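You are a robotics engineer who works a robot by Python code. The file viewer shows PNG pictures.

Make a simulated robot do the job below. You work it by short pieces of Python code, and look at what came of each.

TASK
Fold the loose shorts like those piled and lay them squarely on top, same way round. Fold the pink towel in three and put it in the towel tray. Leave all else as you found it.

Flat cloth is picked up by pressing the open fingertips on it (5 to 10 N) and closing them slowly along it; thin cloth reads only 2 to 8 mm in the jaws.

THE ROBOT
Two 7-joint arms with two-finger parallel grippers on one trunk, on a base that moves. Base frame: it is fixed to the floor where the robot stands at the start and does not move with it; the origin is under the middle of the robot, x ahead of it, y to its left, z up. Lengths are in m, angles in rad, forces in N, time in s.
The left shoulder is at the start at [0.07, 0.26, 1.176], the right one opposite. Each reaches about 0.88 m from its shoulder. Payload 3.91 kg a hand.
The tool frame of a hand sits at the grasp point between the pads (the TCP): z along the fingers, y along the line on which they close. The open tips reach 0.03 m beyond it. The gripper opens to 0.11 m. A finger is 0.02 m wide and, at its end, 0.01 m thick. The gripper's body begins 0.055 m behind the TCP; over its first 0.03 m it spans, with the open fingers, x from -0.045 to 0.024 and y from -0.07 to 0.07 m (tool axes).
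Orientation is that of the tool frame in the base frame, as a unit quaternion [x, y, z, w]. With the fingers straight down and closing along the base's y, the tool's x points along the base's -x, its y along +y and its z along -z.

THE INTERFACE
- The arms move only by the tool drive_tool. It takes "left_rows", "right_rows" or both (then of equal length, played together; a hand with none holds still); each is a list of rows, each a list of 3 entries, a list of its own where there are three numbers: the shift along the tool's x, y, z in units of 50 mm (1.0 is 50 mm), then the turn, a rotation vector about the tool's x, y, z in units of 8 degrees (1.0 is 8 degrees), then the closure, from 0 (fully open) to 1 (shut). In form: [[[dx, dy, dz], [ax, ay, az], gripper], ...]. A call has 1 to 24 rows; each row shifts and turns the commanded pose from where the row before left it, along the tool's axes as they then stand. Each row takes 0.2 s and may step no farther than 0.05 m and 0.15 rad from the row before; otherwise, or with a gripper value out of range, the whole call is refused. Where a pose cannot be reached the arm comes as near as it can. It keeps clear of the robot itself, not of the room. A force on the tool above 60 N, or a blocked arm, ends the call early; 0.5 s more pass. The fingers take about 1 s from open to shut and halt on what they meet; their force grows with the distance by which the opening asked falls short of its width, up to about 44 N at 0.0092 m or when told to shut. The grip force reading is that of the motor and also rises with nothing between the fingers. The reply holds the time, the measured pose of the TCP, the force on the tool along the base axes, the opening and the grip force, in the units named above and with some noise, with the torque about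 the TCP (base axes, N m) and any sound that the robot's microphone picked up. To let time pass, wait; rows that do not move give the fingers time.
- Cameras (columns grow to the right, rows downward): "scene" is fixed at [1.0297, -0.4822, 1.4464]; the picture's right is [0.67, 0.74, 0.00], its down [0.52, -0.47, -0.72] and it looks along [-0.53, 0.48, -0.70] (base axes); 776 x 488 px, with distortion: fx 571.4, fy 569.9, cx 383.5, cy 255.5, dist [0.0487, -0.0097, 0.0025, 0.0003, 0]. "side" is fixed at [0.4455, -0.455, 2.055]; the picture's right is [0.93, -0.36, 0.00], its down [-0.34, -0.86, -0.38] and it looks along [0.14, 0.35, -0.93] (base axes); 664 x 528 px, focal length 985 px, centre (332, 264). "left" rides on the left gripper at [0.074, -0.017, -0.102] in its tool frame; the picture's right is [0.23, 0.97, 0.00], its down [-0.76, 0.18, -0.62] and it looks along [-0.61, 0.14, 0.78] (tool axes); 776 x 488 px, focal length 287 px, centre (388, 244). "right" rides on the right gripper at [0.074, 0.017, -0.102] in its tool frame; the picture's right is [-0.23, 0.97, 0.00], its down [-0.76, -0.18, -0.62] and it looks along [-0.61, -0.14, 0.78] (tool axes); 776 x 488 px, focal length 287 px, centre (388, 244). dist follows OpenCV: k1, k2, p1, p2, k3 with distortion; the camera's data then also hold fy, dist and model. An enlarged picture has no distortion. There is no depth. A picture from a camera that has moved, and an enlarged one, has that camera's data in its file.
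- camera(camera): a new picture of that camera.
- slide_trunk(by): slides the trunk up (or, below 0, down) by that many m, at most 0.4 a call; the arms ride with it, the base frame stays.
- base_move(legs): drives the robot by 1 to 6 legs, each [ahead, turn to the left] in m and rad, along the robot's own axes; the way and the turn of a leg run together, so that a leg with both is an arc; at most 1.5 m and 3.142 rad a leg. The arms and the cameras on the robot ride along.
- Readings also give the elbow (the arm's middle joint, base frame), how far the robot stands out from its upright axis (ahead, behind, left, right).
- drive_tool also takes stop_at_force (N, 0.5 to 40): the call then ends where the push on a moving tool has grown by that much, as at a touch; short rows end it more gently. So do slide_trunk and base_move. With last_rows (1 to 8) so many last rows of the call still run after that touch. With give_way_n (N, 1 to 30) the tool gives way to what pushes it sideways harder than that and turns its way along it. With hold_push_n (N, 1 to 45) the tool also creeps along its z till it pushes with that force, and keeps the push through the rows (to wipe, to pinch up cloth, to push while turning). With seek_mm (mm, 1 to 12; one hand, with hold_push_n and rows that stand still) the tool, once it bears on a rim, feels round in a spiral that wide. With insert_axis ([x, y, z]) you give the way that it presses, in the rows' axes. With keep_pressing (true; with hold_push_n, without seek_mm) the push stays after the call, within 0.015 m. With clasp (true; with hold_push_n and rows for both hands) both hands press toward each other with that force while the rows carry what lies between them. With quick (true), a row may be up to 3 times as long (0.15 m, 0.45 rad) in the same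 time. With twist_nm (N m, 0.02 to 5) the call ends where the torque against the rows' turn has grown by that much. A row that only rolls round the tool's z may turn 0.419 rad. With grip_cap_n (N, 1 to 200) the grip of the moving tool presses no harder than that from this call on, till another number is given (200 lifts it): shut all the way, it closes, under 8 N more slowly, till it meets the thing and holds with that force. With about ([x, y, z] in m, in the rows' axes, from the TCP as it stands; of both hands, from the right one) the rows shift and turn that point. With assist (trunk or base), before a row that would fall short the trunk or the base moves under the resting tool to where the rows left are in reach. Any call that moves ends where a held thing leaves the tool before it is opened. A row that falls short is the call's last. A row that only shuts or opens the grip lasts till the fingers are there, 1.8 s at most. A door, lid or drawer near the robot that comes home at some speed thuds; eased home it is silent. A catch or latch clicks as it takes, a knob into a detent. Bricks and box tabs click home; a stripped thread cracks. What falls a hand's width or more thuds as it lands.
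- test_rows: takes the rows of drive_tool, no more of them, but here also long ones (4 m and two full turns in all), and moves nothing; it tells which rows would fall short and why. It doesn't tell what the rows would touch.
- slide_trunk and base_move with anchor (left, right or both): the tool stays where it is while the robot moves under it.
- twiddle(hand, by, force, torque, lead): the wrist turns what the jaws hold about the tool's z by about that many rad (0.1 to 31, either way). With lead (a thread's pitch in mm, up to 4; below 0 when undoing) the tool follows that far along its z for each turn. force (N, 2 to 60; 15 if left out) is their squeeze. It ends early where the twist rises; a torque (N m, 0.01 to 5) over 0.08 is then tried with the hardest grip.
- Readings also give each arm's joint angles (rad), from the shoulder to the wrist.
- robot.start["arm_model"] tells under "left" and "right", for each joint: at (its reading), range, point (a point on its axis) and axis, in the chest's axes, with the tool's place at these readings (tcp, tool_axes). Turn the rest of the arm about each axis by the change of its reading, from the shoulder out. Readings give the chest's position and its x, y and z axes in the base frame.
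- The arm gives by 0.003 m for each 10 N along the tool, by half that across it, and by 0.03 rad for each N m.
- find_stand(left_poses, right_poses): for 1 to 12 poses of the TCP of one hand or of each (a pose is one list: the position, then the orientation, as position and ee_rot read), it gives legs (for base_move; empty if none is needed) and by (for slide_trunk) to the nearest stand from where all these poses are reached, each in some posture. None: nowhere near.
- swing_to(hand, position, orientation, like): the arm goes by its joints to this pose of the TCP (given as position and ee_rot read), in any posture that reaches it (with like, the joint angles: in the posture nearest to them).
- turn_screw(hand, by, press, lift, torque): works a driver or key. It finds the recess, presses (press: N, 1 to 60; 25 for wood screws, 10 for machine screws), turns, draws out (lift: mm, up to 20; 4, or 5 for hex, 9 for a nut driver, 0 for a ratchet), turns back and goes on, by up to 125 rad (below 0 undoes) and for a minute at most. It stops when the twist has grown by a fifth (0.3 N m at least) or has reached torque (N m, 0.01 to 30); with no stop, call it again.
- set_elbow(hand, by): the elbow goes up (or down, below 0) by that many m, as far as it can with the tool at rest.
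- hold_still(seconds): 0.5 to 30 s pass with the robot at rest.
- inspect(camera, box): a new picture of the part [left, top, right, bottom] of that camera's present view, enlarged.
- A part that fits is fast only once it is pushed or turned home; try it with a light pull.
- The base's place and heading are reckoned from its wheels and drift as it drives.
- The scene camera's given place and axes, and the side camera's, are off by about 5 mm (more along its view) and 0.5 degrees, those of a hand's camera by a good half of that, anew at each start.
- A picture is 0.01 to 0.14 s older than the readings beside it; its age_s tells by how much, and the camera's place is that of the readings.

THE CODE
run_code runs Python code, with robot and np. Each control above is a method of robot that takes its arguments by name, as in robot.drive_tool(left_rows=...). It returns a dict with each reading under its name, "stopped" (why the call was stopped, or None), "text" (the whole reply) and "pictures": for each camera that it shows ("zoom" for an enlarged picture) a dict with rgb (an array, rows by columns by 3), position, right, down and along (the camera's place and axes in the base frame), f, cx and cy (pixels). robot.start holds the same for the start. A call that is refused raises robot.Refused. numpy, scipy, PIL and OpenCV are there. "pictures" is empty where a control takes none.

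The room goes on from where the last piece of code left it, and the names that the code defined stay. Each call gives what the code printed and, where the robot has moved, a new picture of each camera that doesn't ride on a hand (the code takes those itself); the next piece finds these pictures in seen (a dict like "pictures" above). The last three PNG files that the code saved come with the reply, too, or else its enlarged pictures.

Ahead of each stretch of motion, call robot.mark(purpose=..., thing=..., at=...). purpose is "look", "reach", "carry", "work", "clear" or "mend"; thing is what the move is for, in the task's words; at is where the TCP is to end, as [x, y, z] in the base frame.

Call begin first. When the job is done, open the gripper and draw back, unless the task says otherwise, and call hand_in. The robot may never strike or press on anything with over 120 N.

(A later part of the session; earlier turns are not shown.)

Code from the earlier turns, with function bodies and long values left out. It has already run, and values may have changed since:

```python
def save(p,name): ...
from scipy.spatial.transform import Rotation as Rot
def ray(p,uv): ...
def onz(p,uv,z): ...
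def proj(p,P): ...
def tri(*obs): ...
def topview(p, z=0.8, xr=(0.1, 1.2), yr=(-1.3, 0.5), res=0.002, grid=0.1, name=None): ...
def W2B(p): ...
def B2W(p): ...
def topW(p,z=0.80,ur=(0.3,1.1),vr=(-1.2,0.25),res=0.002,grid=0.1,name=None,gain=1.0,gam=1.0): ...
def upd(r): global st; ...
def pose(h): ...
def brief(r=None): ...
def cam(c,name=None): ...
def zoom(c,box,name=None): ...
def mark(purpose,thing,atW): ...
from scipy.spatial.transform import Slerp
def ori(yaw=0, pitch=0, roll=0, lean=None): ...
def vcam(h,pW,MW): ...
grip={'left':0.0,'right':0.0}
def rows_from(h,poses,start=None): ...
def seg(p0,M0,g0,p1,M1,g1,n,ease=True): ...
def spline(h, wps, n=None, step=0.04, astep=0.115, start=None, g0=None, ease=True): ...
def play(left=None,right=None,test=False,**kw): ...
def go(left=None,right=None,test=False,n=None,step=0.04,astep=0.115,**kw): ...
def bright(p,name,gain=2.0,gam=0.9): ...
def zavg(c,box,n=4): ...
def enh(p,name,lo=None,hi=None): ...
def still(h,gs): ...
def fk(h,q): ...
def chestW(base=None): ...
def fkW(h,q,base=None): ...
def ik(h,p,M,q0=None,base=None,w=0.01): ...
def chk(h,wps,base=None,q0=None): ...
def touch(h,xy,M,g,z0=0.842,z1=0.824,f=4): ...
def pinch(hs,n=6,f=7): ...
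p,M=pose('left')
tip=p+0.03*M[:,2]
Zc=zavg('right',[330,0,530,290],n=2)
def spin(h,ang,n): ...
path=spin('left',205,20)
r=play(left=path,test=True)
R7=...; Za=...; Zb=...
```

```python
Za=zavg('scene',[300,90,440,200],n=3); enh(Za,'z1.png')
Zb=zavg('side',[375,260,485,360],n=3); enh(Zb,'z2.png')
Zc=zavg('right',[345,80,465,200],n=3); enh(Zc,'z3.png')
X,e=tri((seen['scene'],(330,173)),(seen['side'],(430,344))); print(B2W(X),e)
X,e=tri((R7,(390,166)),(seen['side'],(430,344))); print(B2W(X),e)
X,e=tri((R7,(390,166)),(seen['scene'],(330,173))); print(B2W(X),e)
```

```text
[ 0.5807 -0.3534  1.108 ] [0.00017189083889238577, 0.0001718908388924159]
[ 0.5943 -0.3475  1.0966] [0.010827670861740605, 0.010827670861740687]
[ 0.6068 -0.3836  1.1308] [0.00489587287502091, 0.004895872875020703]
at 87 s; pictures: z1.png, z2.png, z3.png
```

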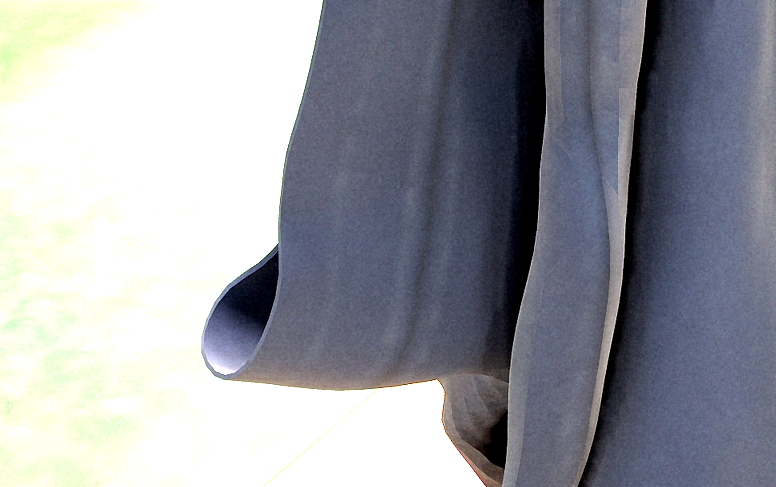

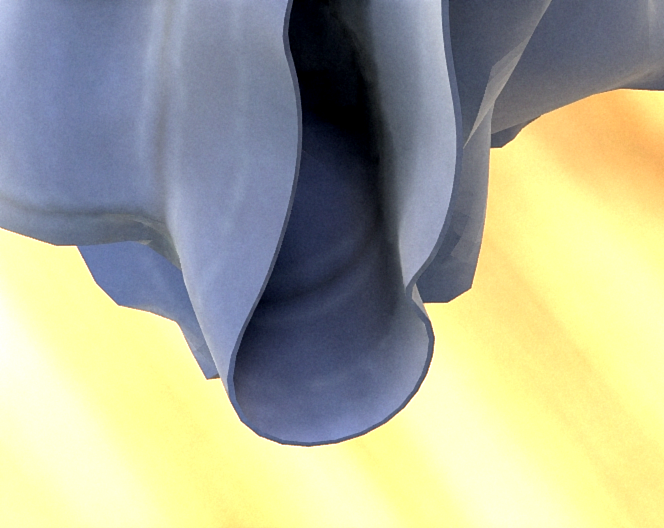

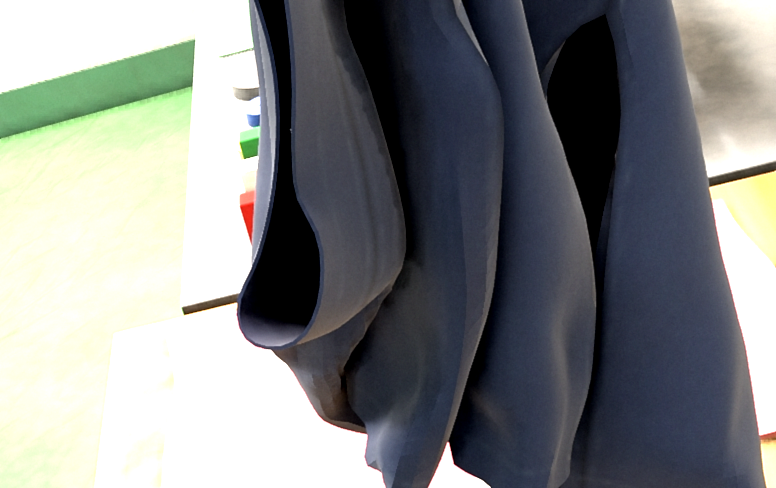

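```python
X1,e=tri((Za,(212,372)),(Zb,(320,445))); print(B2W(X1),e)
X2,e=tri((Za,(372,380)),(Zb,(330,292))); print(B2W(X2),e)
d=B2W(X2)-B2W(X1); print(d,np.degrees(np.arctan2(d[1],d[0])))
p,M=pose('right')
for s in (1,-1):
    t=p+0.03*M[:,2]+s*0.06*M[:,1]; print(t,proj(seen['scene'],W2B(t)),proj(seen['side'],W2B(t)))
D=B2W(X1)+np.array([0.012,0.004,0.0])
M=ori(-113,-85); pre=D-0.075*M[:,2]+np.array([0,0,0.012])
chk('right',[(pre,M,0.2),(D+0.01*M[:,2],M,0.2)])
go(right=[(pre,M,0.25)],test=True)
```

```text
[ 0.5794 -0.3517  1.1051] [0.0002161717934870878, 0.0002161717934871296]
[ 0.603  -0.3248  1.0959] [0.001531785642601294, 0.001531785642601101]
[ 0.0236  0.0269 -0.0093] 48.6936032767938
[ 0.6789 -0.551   1.215 ] [[239.6353 243.4229]] [[669.5277 424.3907]]
[ 0.5589 -0.5509  1.2154] [[110.227  174.1078]] [[562.1979 504.5401]]
right [ 0.562 -0.416  1.124] q [ 0.82  0.82 -1.77  2.27  0.37 -0.19 -2.43] err 0.000 0.00 elbow [ 0.45 -0.89  1.2 ]
right [ 0.595 -0.339  1.104] q [ 0.83  0.58 -1.73  2.09  0.36 -0.26 -2.39] err 0.000 0.00 elbow [ 0.49 -0.82  1.17]
every row is in reach
at 87 s; pictures: scene, side
```

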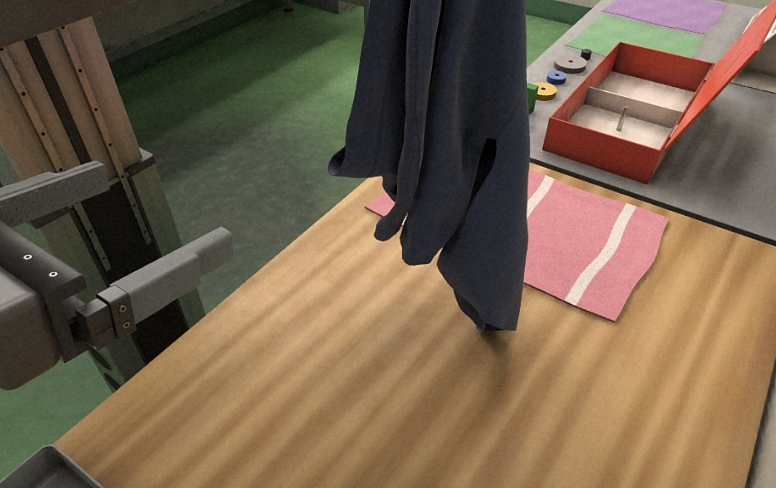

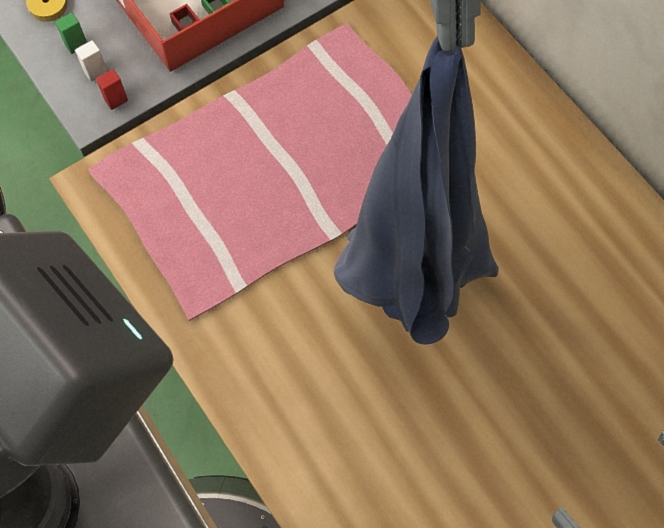

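```python
D=B2W(X1)+np.array([0.009,0.005,0.0])
M=ori(-120,-80); pre=D-0.075*M[:,2]+np.array([0,0,0.012])
mark('reach','loose shorts',D+0.01*M[:,2])
go(right=[(pre,M,0.3)]); brief()
R8=cam('right','r.png')
Za=zavg('scene',[230,60,450,230],n=1); enh(Za,'z1.png')
Zb=zavg('side',[340,240,500,400],n=1); enh(Zb,'z2.png')
print(proj(R8,W2B(D)))
```

```text
t 88.7 stopped None
left W [ 0.6612 -0.2306  1.4707] z [-0.01 -0.21 -0.98] y [-0.91  0.41 -0.08] w 0.0029 gf 14.5 F [-0.1 -0.3 -2.4] q [2.627, 0.363, -2.154, 1.712, -1.0, 0.993, -2.107]
right W [ 0.5515 -0.4104  1.1303] z [ 0.49  0.85 -0.18] y [ 0.87 -0.5   0.  ] w 0.0774 gf 0.0 F [-1.8  1.5 -3.1] q [0.785, 0.775, -1.777, 2.391, 0.464, -0.475, -2.543]
base W [ 0.1863 -0.3681] -0.017 chest z 1.3972
[[389.658  178.7802]]
at 89 s; pictures: scene, side, r.png, z1.png, z2.png
```

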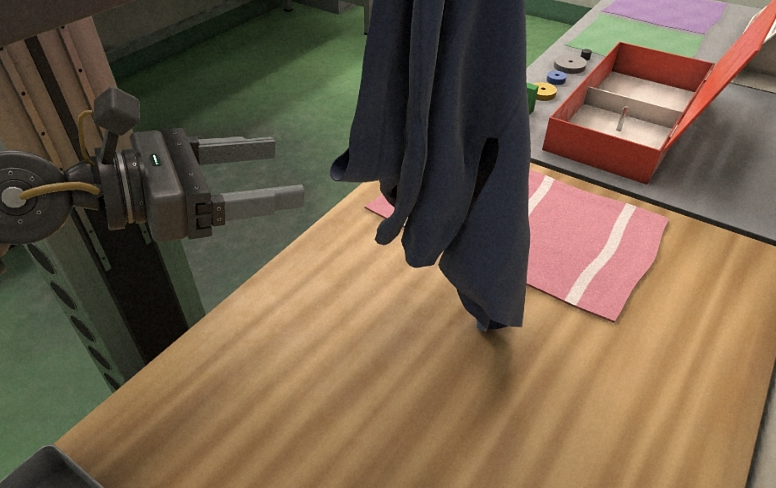

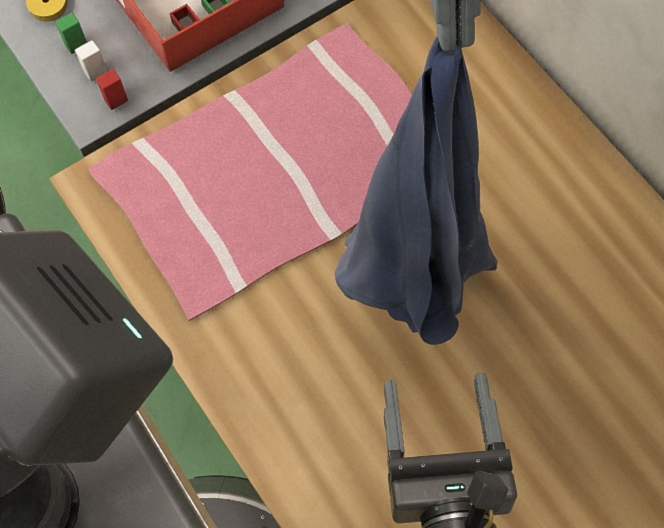

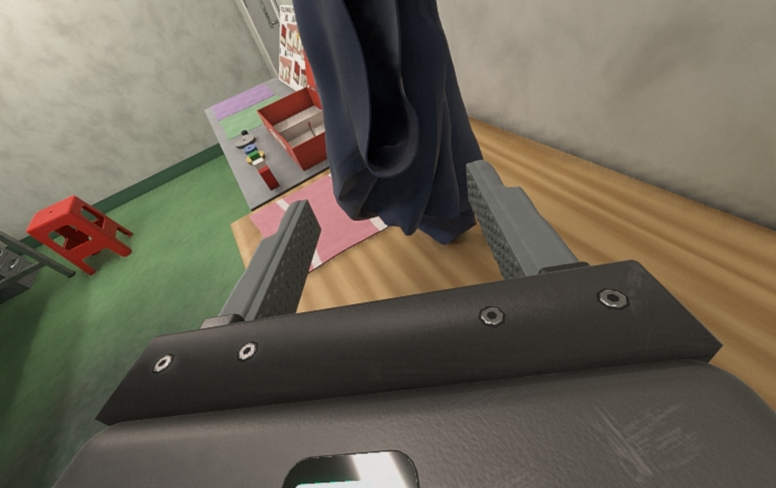

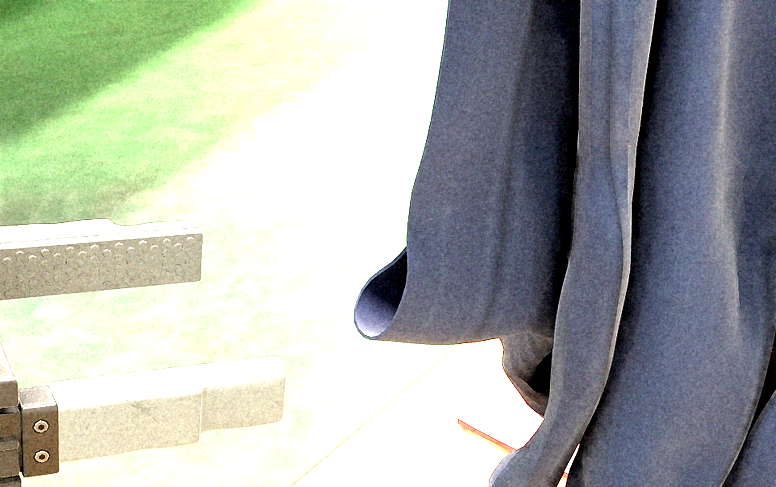

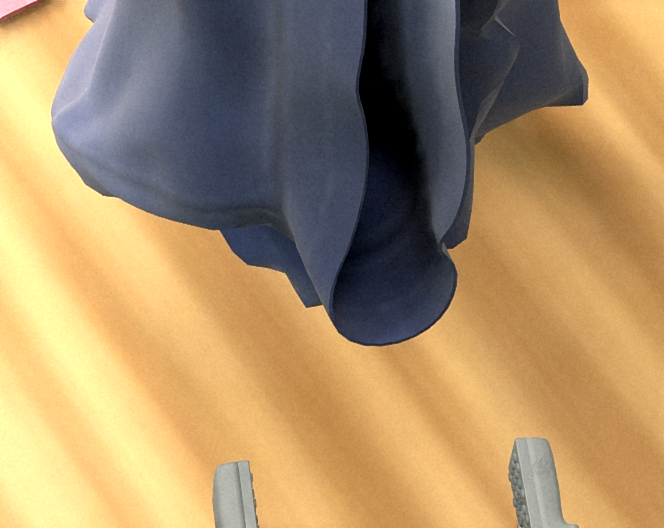

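```python
Zc=zavg('right',[300,40,480,230],n=3); enh(Zc,'z1.png')
g=D+0.006*M[:,2]+np.array([0,0,0.013])
go(right=[(g,M,0.4)],step=0.025)
R9=cam('right','r.png')
r=upd(robot.drive_tool(right_rows=still('right',[1,1]))); grip['right']=1.0; brief()
Zc=zavg('right',[280,40,500,260],n=2); enh(Zc,'z2.png')
```

```text
t 92.7 stopped None
left W [ 0.6613 -0.2305  1.4707] z [-0.01 -0.21 -0.98] y [-0.91  0.41 -0.08] w 0.0029 gf 14.4 F [-0.3 -0.1 -2.6] q [2.628, 0.361, -2.155, 1.71, -1.0, 0.995, -2.108]
right W [ 0.5913 -0.3415  1.1182] z [ 0.49  0.85 -0.17] y [ 0.87 -0.5  -0.  ] w 0.0031 gf 44.0 F [-2.   1.6 -3.2] q [0.841, 0.559, -1.751, 2.203, 0.433, -0.522, -2.445]
base W [ 0.1863 -0.3681] -0.017 chest z 1.3966
at 93 s; pictures: scene, side, z1.png, r.png, z2.png
```

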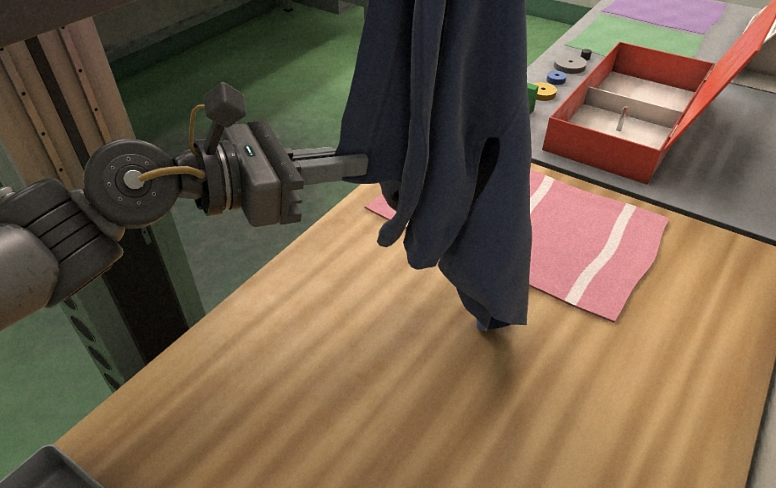

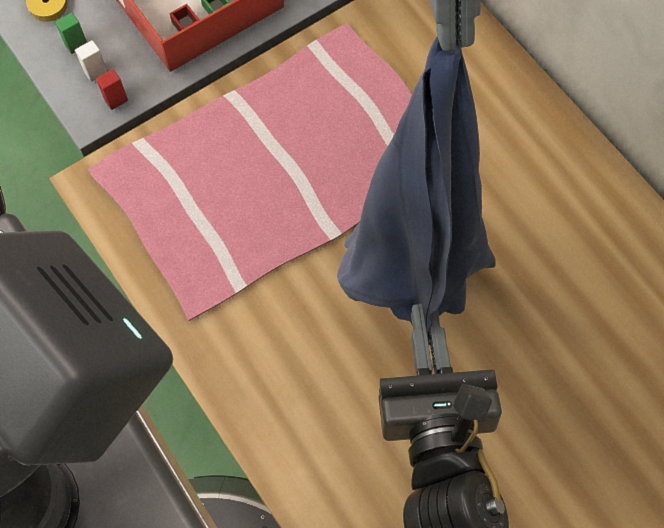

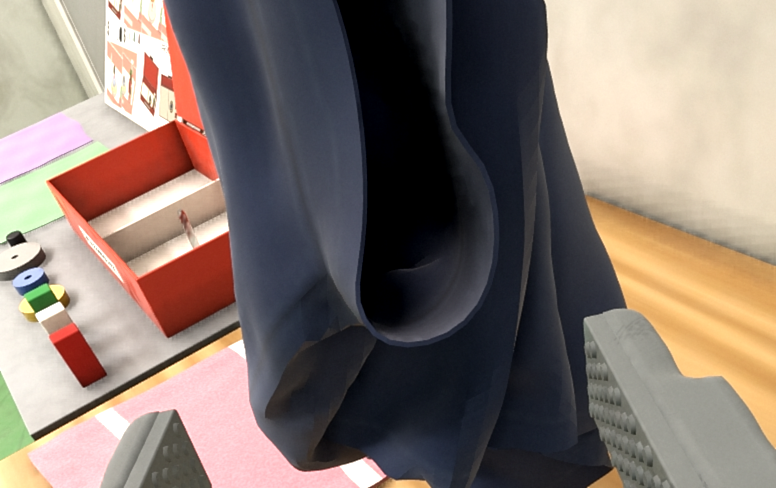

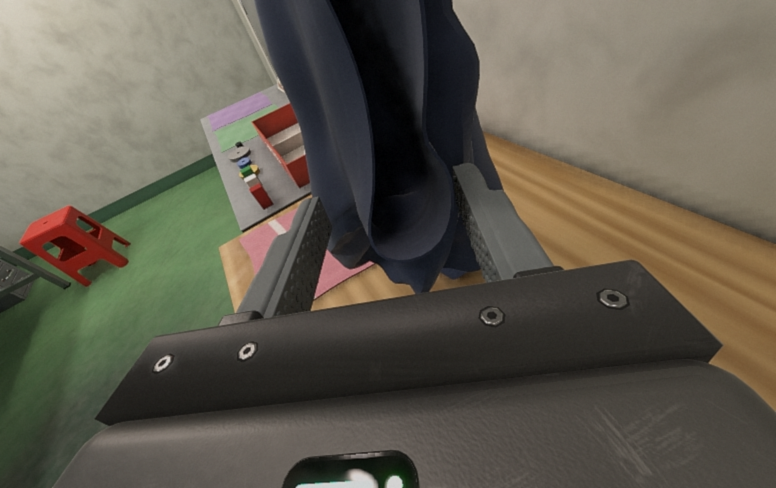

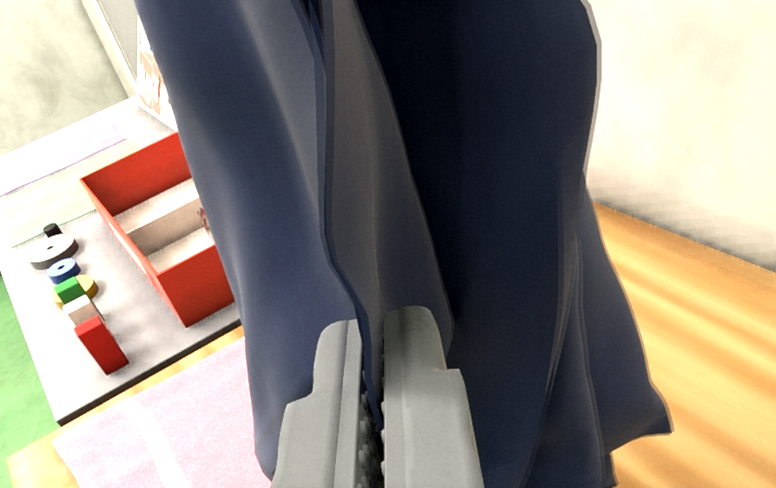

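```python
def tip(h):
    p,M=pose(h); return p+0.03*M[:,2]
def easef(s,k=0.5): return (1-k)*s+k*(0.5-0.5*np.cos(np.pi*s))
tl,tr=tip('left'),tip('right'); m0=(tl+tr)/2; d0=tl-tr; L0_=np.linalg.norm(d0); d0/=L0_
m1=np.array([0.68,-0.375,1.345]); d1=np.array([0,1.,0]); ax=np.cross(d0,d1); ang=np.arccos(d0@d1); ax/=np.linalg.norm(ax)
Ml=Slerp([0,1],Rot.from_matrix([pose('left')[1],ori(85,0)])); Mr=Slerp([0,1],Rot.from_matrix([pose('right')[1],ori(-90,-8)]))
n=18; PL=[];PR=[]
for i in range(1,n+1):
    s=min(1,easef(i/n)); d=Rot.from_rotvec(ax*ang*s).apply(d0); m=m0+(m1-m0)*s; m[2]=m0[2]+(m1[2]-m0[2])*np.sin(s*np.pi/2)
    Lh=L0_/2-0.004*np.sin(np.pi*s)
    A=Ml(s).as_matrix(); B=Mr(s).as_matrix()
    PL.append((m+d*Lh-0.03*A[:,2],A,1)); PR.append((m-d*Lh-0.03*B[:,2],B,1))
print(L0_); chk('left',PL[5::6]); chk('right',PR[5::6])
r=play(left=PL,right=PR,test=True)
if 'every row' in r['text']:
    mark('work','loose shorts',PR[-1][0])
    play(left=PL,right=PR); brief()
    L7=cam('left','l.png'); R10=cam('right','r.png')
```

```text
0.3420857727588484
left [ 0.67  -0.203  1.471] q [ 2.65  0.34 -2.23  1.68 -1.06  1.01 -2.13] err 0.000 0.00 elbow [ 0.45 -0.01  1.71]
left [ 0.677 -0.189  1.431] q [ 2.6   0.34 -2.25  1.74 -1.08  0.91 -1.99] err 0.000 0.00 elbow [ 0.47 -0.01  1.7 ]
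left [ 0.68  -0.204  1.375] q [ 2.5   0.3  -2.22  1.81 -1.06  0.77 -1.79] err 0.000 0.00 elbow [ 0.5  -0.02  1.68]
right [ 0.614 -0.427  1.188] q [ 1.54  0.75 -1.89  2.37 -0.24 -0.49 -1.68] err 0.000 0.00 elbow [ 0.54 -0.87  1.38]
right [ 0.652 -0.516  1.301] q [ 2.15  0.7  -1.9   2.15 -0.84  0.3  -1.43] err 0.000 0.00 elbow [ 0.51 -0.86  1.56]
right [ 0.68  -0.55   1.375] q [ 2.39  0.43 -2.06  1.8  -1.14  0.73 -1.77] err 0.000 0.00 elbow [ 0.5  -0.77  1.65]
every row is in reach
t 98.0 stopped None
left W [ 0.6807 -0.2059  1.3756] z [ 0.01 -0.01 -1.  ] y [-1.    0.09 -0.01] w 0.0029 gf 14.5 F [ 0.2 -5.2 -1. ] q [2.457, 0.326, -2.142, 1.805, -1.141, 0.745, -1.817]
right W [ 0.6792 -0.5498  1.3744] z [ 0.    0.15 -0.99] y [ 1. -0.  0.] w 0.0031 gf 44.2 F [-0.1  5.6 -1.7] q [2.381, 0.445, -2.033, 1.803, -1.15, 0.717, -1.768]
base W [ 0.1863 -0.3681] -0.017 chest z 1.3972
at 98 s; pictures: scene, side, l.png, r.png
```

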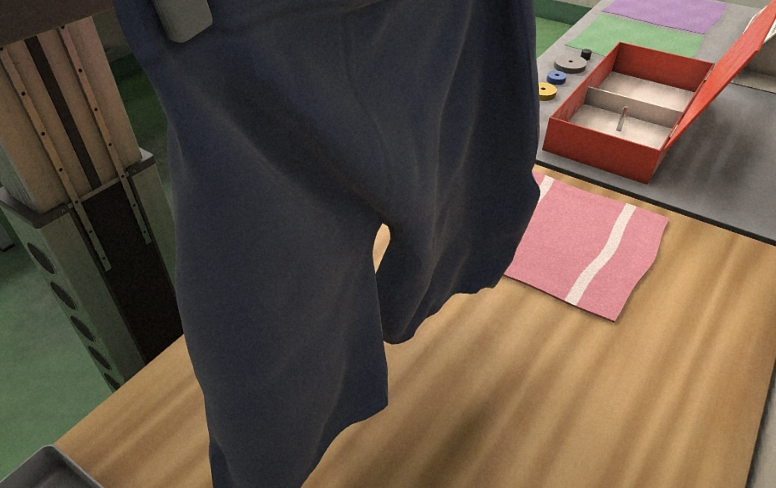

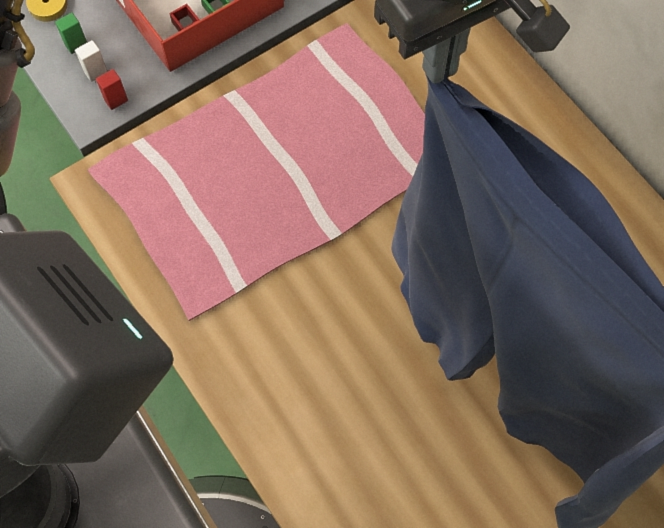

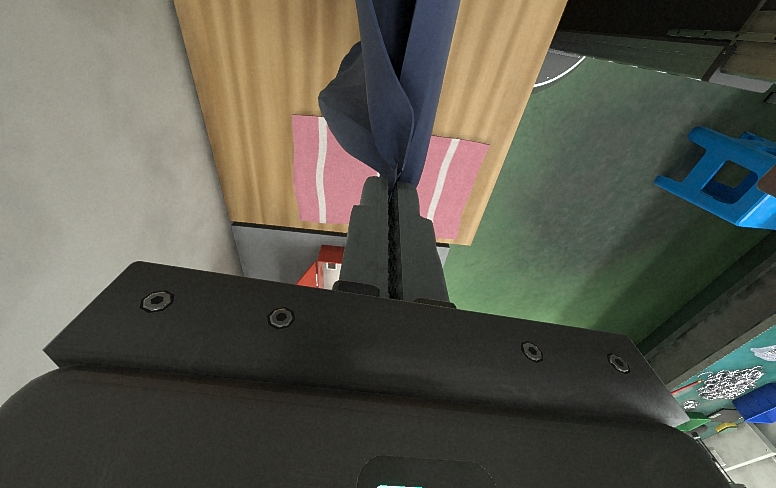

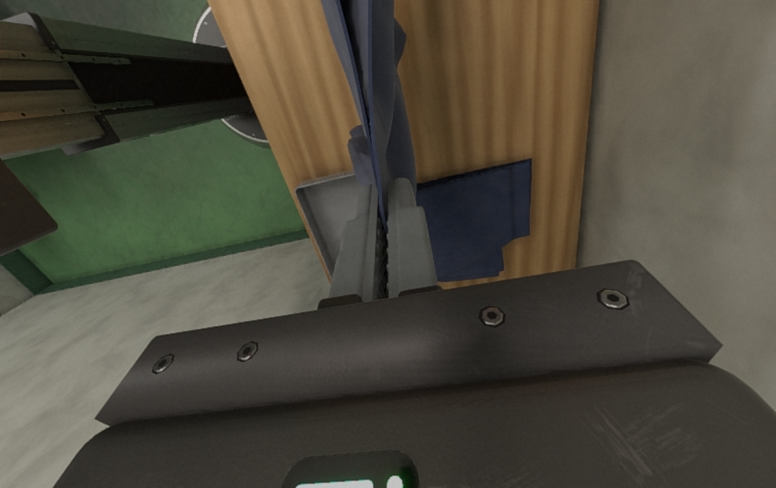

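```python
Za=zavg('scene',[120,0,580,300],n=3); enh(Za,'z1.png')
Zb=zavg('side',[380,70,664,400],n=3); enh(Zb,'z2.png')
Zp=zavg('right',[400,145,560,290],n=4); enh(Zp,'z3.png')
S2=seen['scene']; D2=seen['side']
def onu(p,uv,u):
    o,d=ray(p,uv); o=B2W(o); d=B2W(d); return o+d*(u-o[0])/d[0]
for uv in [(385,222),(388,405),(385,343),(500,285),(300,487),(540,195),(175,250)]: print(uv,onu(S2,uv,0.675))
```

```text
(385, 222) [ 0.675  -0.3932  1.118 ]
(388, 405) [ 0.675  -0.3856  0.8081]
(385, 343) [ 0.675  -0.3927  0.9432]
(500, 285) [ 0.675  -0.0466  0.7299]
(300, 487) [ 0.675  -0.5444  0.8698]
(540, 195) [0.675  0.0617 0.8546]
(175, 250) [ 0.675  -0.5889  1.2372]
at 102 s; pictures: z1.png, z2.png, z3.png
```

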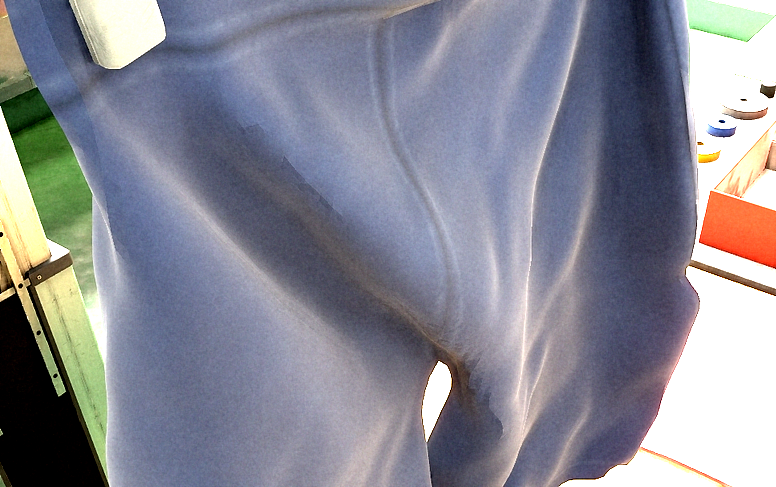

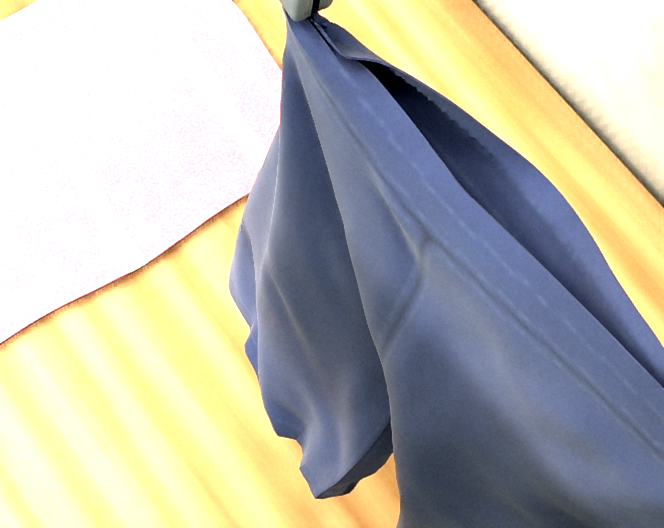

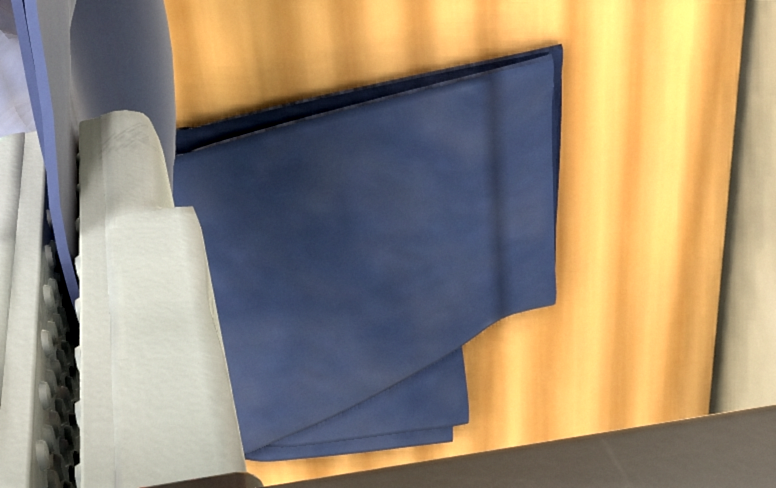

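```python
print('tips',tip('left'),tip('right'))
print('near seam',onu(Zb,(425,240),0.668),B2W(onz(Zb,(425,240),1.335)))
print('far seam',[onu(Za,(380,25),u) for u in (0.675,0.69,0.71)],B2W(onz(Za,(380,25),1.325)))
print('right tip',onu(Za,(130,62),0.678))
for a,b in [((385,343),(460,378)),((388,405),(505,432)),((388,405),(560,505))]:
    X,e=tri((S2,a),(D2,b)); print(B2W(X),e)
topW(Zp,z=0.825,ur=(0.62,1.02),vr=(-1.08,-0.65),res=0.0006,name='t1.png',gain=1.8,grid=0.05)
Zq=zavg('side',[420,300,664,528],n=3); enh(Zq,'z1.png')
```

```text
tips [ 0.6809 -0.2061  1.3456] [ 0.6793 -0.5454  1.3447]
near seam [ 0.668  -0.3365  1.2669] [ 0.6387 -0.3546  1.335 ]
far seam [array([ 0.675 , -0.4353,  1.3105]), array([ 0.69  , -0.4542,  1.32  ]), array([ 0.71  , -0.4794,  1.3326])] [ 0.6979 -0.4642  1.325 ]
right tip [ 0.678  -0.5497  1.3381]
[ 0.6474 -0.3599  0.8834] [0.004719143180964158, 0.004719143180964236]
[ 0.6746 -0.4244  0.8412] [0.02416692578773917, 0.024166925787738998]
[ 0.6789 -0.5023  0.9307] [0.06529504153747227, 0.06529504153747218]
at 102 s; pictures: t1.png, z1.png
```

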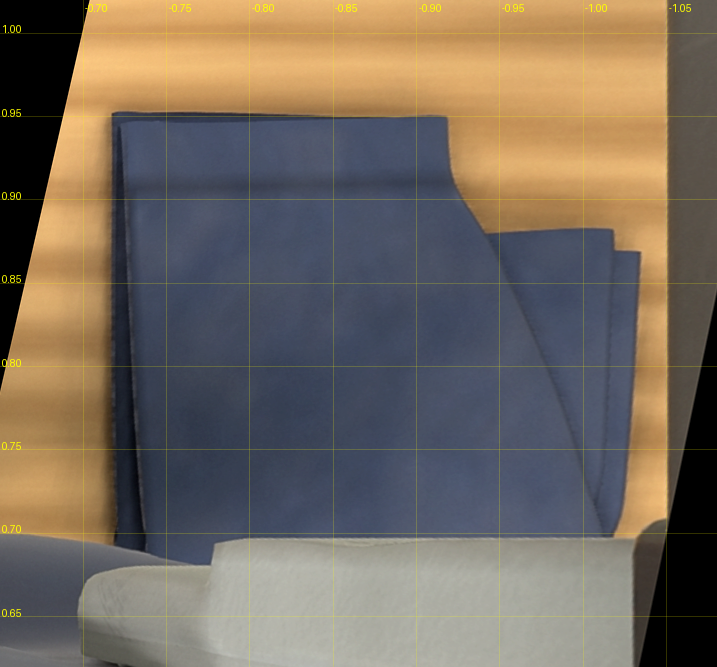

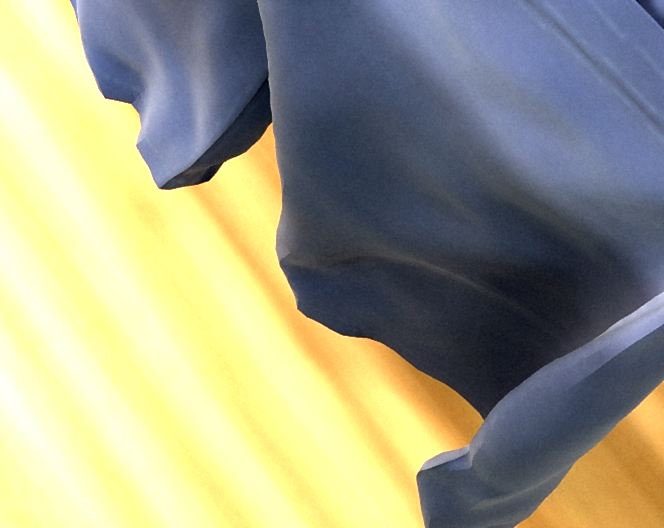

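```python
def T(h,tp,M,g=1):  # waypoint from a fingertip position
    return (np.array(tp,float)-0.03*M[:,2],M,g)
def both(u,z,dv=0,ll=30,lr=30,half=0.168):
    c=-0.378+dv
    return T('left',(u,c+half,z),ori(85,0,lean=(0,ll))),T('right',(u,c-half,z),ori(-90,-5,lean=(0,lr)))
W1=[both(0.82,1.345,0,18,18),both(0.955,1.31,0,35,35),both(0.955,1.27,0,35,35),both(0.915,1.225,0,35,35),both(0.84,1.165,0,33,35),both(0.735,1.085,0,30,35)]
W2=[both(0.60,0.98,0.005,25,35),both(0.51,0.89,0.022,15,35),both(0.465,0.835,0.035,8,35),both(0.458,0.822,0.036,5,35)]
chk('left',[w[0] for w in W1+W2]); chk('right',[w[1] for w in W1+W2])
r=go(left=[w[0] for w in W1+W2],right=[w[1] for w in W1+W2],test=True)
```

```text
left [ 0.811 -0.21   1.374] q [ 2.37  0.22 -2.26  1.51 -1.03  0.5  -1.95] err 0.000 0.00 elbow [ 0.54 -0.05  1.65]
left [ 0.938 -0.21   1.335] q [ 2.17  0.14 -2.36  1.22 -0.82  0.23 -2.04] err 0.000 0.00 elbow [ 0.59 -0.08  1.59]
left [ 0.938 -0.21   1.295] q [ 2.11  0.15 -2.36  1.26 -0.79  0.15 -2.02] err 0.000 0.00 elbow [ 0.6  -0.08  1.57]
left [ 0.898 -0.21   1.25 ] q [ 2.1   0.21 -2.35  1.49 -0.78 -0.02 -1.91] err 0.000 0.00 elbow [ 0.6  -0.06  1.57]
left [ 0.824 -0.21   1.19 ] q [ 2.08  0.25 -2.36  1.79 -0.79 -0.23 -1.74] err 0.000 0.00 elbow [ 0.6  -0.04  1.56]
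left [ 0.72  -0.21   1.111] q [ 1.97  0.21 -2.41  2.1  -0.84 -0.5  -1.47] err 0.000 0.00 elbow [ 0.61 -0.06  1.52]
left [ 0.587 -0.205  1.007] q [ 1.69  0.03 -2.52  2.3  -0.99 -0.84 -1.04] err 0.000 0.00 elbow [ 0.64 -0.12  1.42]
left [ 0.502 -0.188  0.919] q [ 1.39  0.13 -2.52  2.23 -0.97 -0.94 -1.18] err 0.000 0.00 elbow [ 0.63 -0.09  1.3 ]
left [ 0.461 -0.175  0.865] q [ 1.24  0.24 -2.52  2.12 -0.78 -0.9  -1.48] err 0.000 0.00 elbow [ 0.61 -0.04  1.25]
left [ 0.455 -0.174  0.852] q [ 1.22  0.26 -2.51  2.08 -0.73 -0.84 -1.56] err 0.000 0.00 elbow [ 0.6  -0.04  1.25]
right [ 0.811 -0.549  1.373] q [ 2.31  0.3  -2.17  1.49 -1.04  0.48 -1.95] err 0.000 0.00 elbow [ 0.53 -0.72  1.63]
right [ 0.938 -0.549  1.334] q [ 2.12  0.21 -2.26  1.19 -0.81  0.23 -2.07] err 0.000 0.00 elbow [ 0.58 -0.69  1.58]
right [ 0.938 -0.549  1.294] q [ 2.07  0.22 -2.26  1.23 -0.77  0.15 -2.05] err 0.000 0.00 elbow [ 0.59 -0.7   1.56]
right [ 0.898 -0.549  1.249] q [ 2.05  0.29 -2.26  1.47 -0.75 -0.02 -1.96] err 0.000 0.00 elbow [ 0.59 -0.72  1.55]
right [ 0.823 -0.549  1.189] q [ 2.02  0.36 -2.28  1.8  -0.74 -0.29 -1.81] err 0.000 0.00 elbow [ 0.58 -0.75  1.54]
right [ 0.718 -0.549  1.109] q [ 1.9   0.36 -2.35  2.14 -0.78 -0.66 -1.58] err 0.000 0.00 elbow [ 0.6  -0.75  1.5 ]
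right [ 0.583 -0.544  1.004] q [ 1.56  0.02 -2.52  2.34 -1.27 -1.16 -0.73] err 0.000 0.00 elbow [ 0.63 -0.63  1.37]
right [ 0.493 -0.527  0.914] q [ 0.9   0.5  -2.04  2.22 -0.75 -1.56 -1.99] err 0.000 0.00 elbow [ 0.51 -0.79  1.17]
right [ 0.448 -0.514  0.859] q [ 0.89  0.27 -2.32  2.07 -0.79 -1.62 -1.65] err 0.000 0.00 elbow [ 0.53 -0.71  1.15]
right [ 0.441 -0.513  0.846] q [ 0.89  0.22 -2.39  2.02 -0.79 -1.61 -1.58] err 0.000 0.00 elbow [ 0.53 -0.7   1.14]
right hand would fall short: row 19, 20, 21, 22, 23, 24 (row 19: joint 3, 5 at its end (1 is at the shoulder); short by 0.025 m and 0.0 rad; another posture of the arm reaches the last pose; with assist the robot looks for a place from which the rows are in reach)
at 102 s; pictures: scene, side
```

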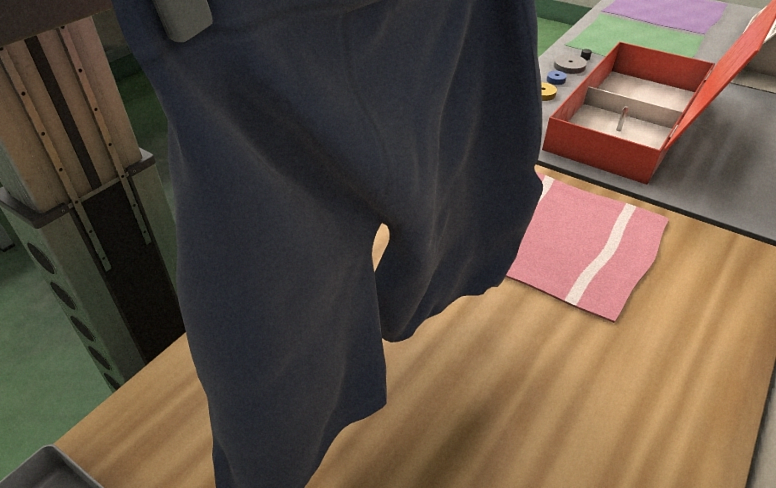

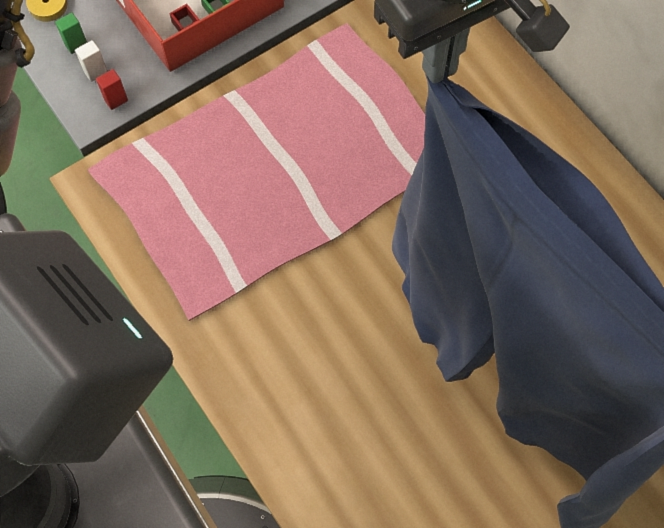

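```python
W1[-1]=both(0.735,1.085,0,22,25); W1[-2]=both(0.84,1.165,0,30,31)
mark('work','loose shorts',W1[-1][1][0])
go(left=[w[0] for w in W1],right=[w[1] for w in W1],step=0.036); brief()
L8=cam('left','l.png'); R11=cam('right','r.png')
```

```text
t 106.3 stopped None
left W [ 0.7221 -0.2082  1.1135] z [ 0.37 -0.   -0.93] y [-0.92  0.09 -0.37] w 0.0028 gf 15.1 F [ 0.3 -5.4 -1.2] q [1.892, 0.333, -2.203, 2.009, -0.995, -0.312, -1.613]
right W [ 0.7226 -0.5501  1.1121] z [ 0.42  0.09 -0.9 ] y [0.91 0.01 0.42] w 0.0031 gf 43.9 F [-0.2  5.9 -1.1] q [1.85, 0.436, -2.168, 2.035, -0.916, -0.405, -1.682]
base W [ 0.1863 -0.3681] -0.017 chest z 1.3967
at 107 s; pictures: scene, side, l.png, r.png
```

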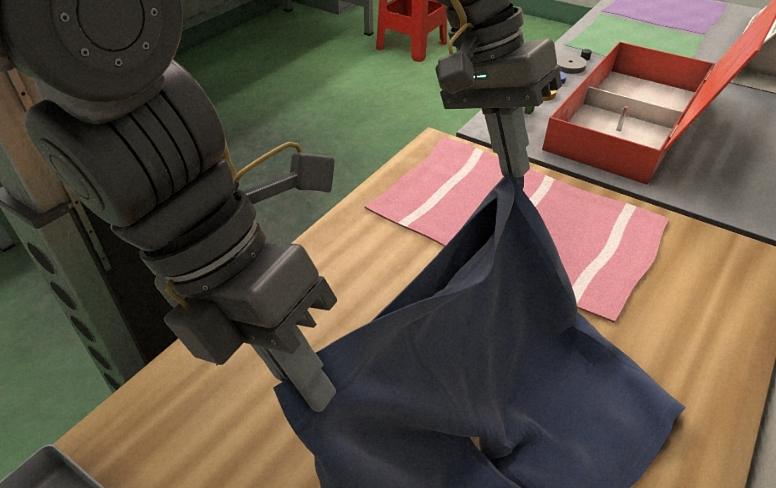

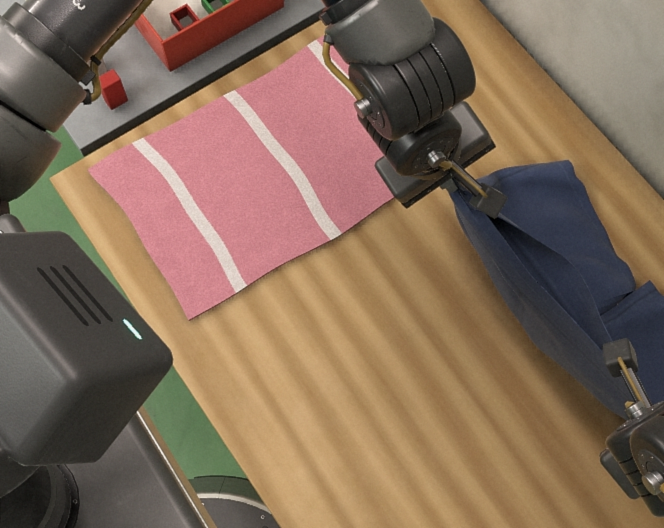

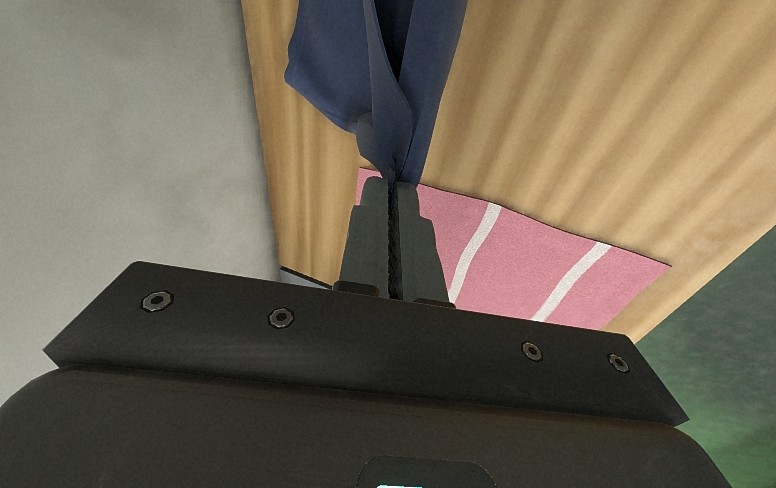

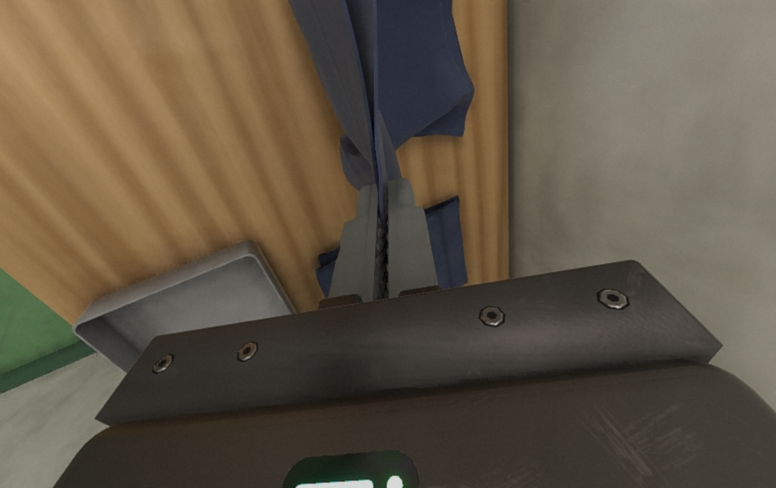

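```python
topW(seen['side'],z=0.806,ur=(0.6,1.1),vr=(-0.75,0.0),res=0.001,name='t1.png',gain=1.6,grid=0.05)
topW(seen['scene'],z=0.806,ur=(0.6,1.1),vr=(-0.75,0.0),res=0.001,name='t2.png',gain=1.8,grid=0.05)
topW(R11,z=0.806,ur=(0.6,1.1),vr=(-0.95,-0.2),res=0.001,name='t3.png',gain=1.8,grid=0.05)
W2=[both(0.61,0.98,-0.005,18,22,0.167),both(0.52,0.89,-0.018,15,20,0.166),both(0.47,0.838,-0.028,15,22,0.166),both(0.462,0.824,-0.03,15,22,0.166)]
chk('left',[w[0] for w in W2]); chk('right',[w[1] for w in W2])
r=go(left=[w[0] for w in W2],right=[w[1] for w in W2],test=True)
```

```text
left [ 0.601 -0.216  1.009] q [ 1.65  0.2  -2.31  2.21 -1.04 -0.64 -1.29] err 0.000 0.00 elbow [ 0.64 -0.06  1.41]
left [ 0.512 -0.23   0.919] q [ 1.37  0.05 -2.41  2.17 -1.08 -0.85 -1.11] err 0.000 0.00 elbow [ 0.63 -0.12  1.3 ]
left [ 0.462 -0.24   0.867] q [ 1.18 -0.04 -2.47  2.07 -1.12 -0.96 -1.02] err 0.000 0.00 elbow [ 0.6  -0.15  1.23]
left [ 0.454 -0.242  0.853] q [ 1.15 -0.04 -2.49  2.03 -1.1  -0.98 -1.05] err 0.000 0.00 elbow [ 0.59 -0.15  1.22]
right [ 0.599 -0.553  1.008] q [ 1.6   0.37 -2.29  2.26 -0.93 -0.79 -1.45] err 0.000 0.00 elbow [ 0.61 -0.75  1.39]
right [ 0.51  -0.565  0.918] q [ 1.3   0.38 -2.38  2.23 -0.81 -1.08 -1.56] err 0.000 0.00 elbow [ 0.59 -0.76  1.28]
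right [ 0.459 -0.575  0.866] q [ 1.08  0.51 -2.52  2.16 -0.03 -1.26 -2.34] err 0.000 0.00 elbow [ 0.53 -0.8   1.21]
right [ 0.451 -0.577  0.852] q [ 0.99  0.55 -2.52  2.13  0.25 -1.25 -2.64] err 0.000 0.00 elbow [ 0.51 -0.82  1.19]
every row is in reach
at 107 s; pictures: scene, side, t1.png, t2.png, t3.png
```

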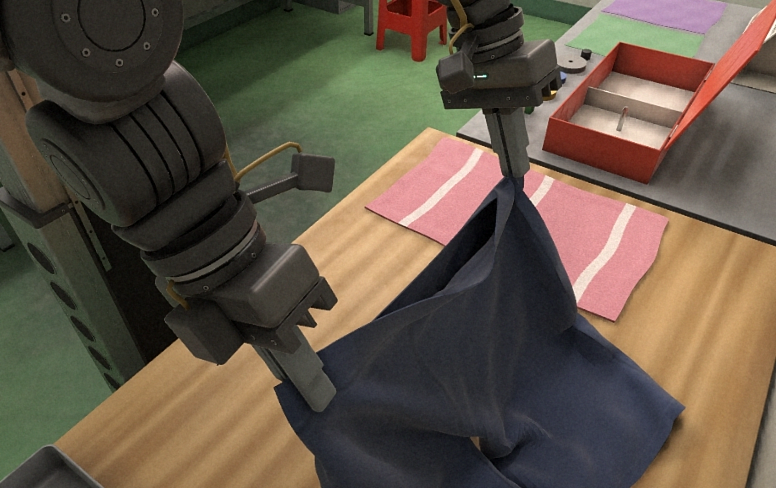

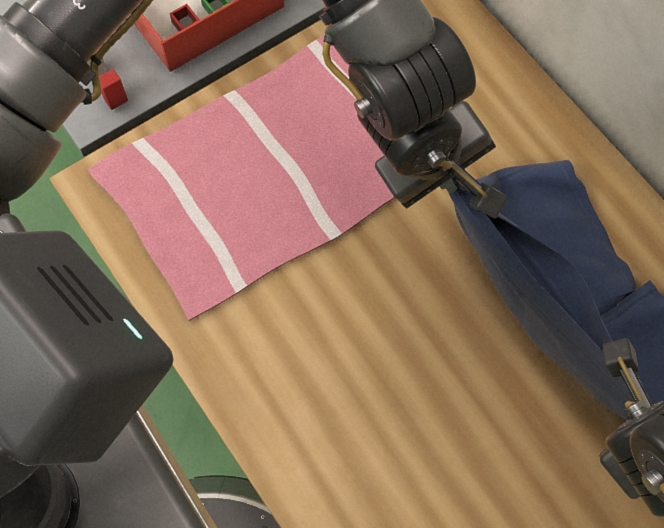

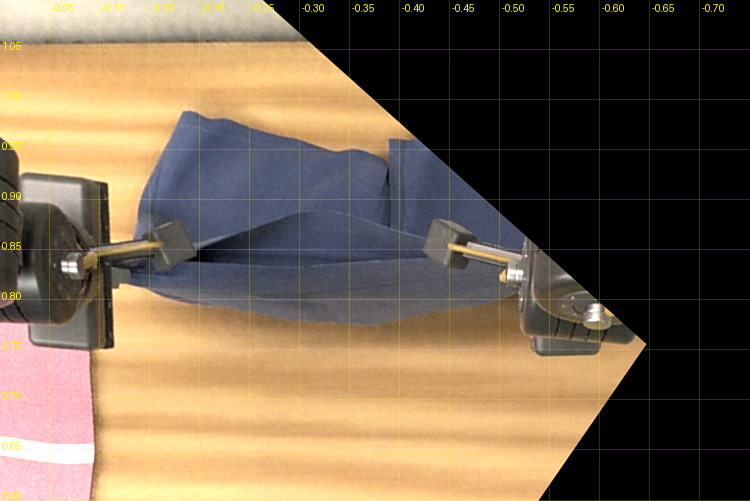

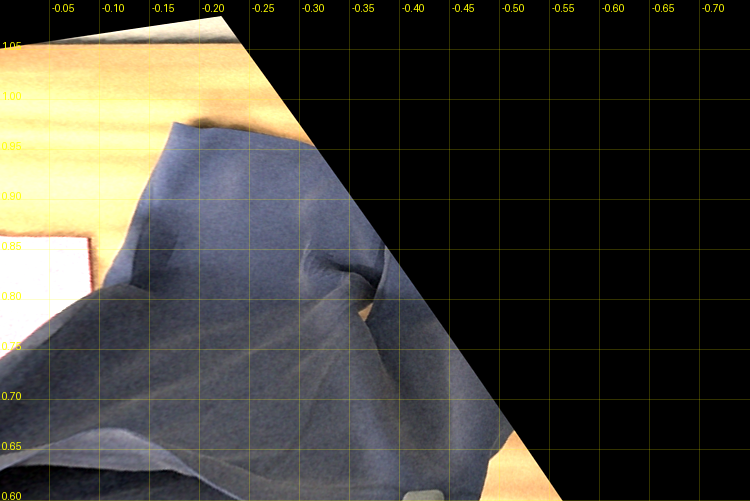

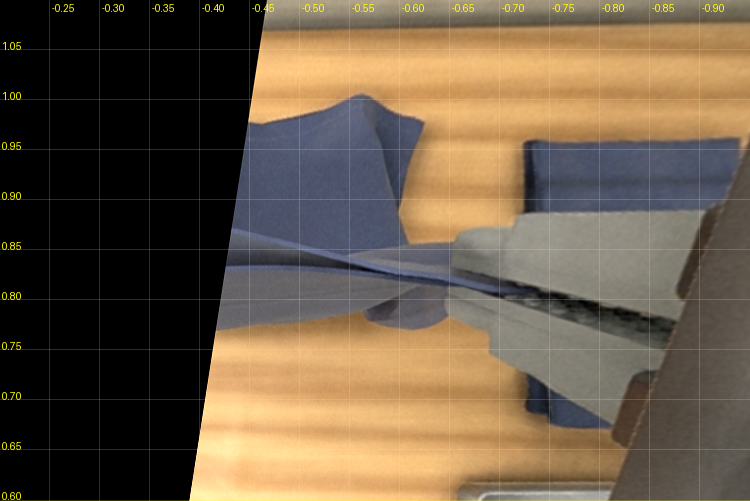

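```python
mark('work','loose shorts',W2[-1][1][0])
go(left=[w[0] for w in W2],right=[w[1] for w in W2],step=0.033); brief()
L9=cam('left','l.png'); R12=cam('right','r.png')
```

```text
t 110.5 stopped None
left W [ 0.454  -0.2402  0.8525] z [ 0.26  0.01 -0.97] y [-0.96  0.08 -0.26] w 0.0028 gf 14.6 F [ 0.2 -1.8 -0.1] q [1.084, 0.037, -2.375, 2.021, -1.215, -1.009, -1.082]
right W [ 0.4498 -0.5772  0.8516] z [ 0.37  0.09 -0.93] y [0.93 0.   0.37] w 0.0031 gf 44.0 F [ 0.3  3.1 -0.2] q [0.993, 0.552, -2.515, 2.126, 0.234, -1.25, -2.625]
base W [ 0.1863 -0.3681] -0.017 chest z 1.3971
at 111 s; pictures: scene, side, l.png, r.png
```

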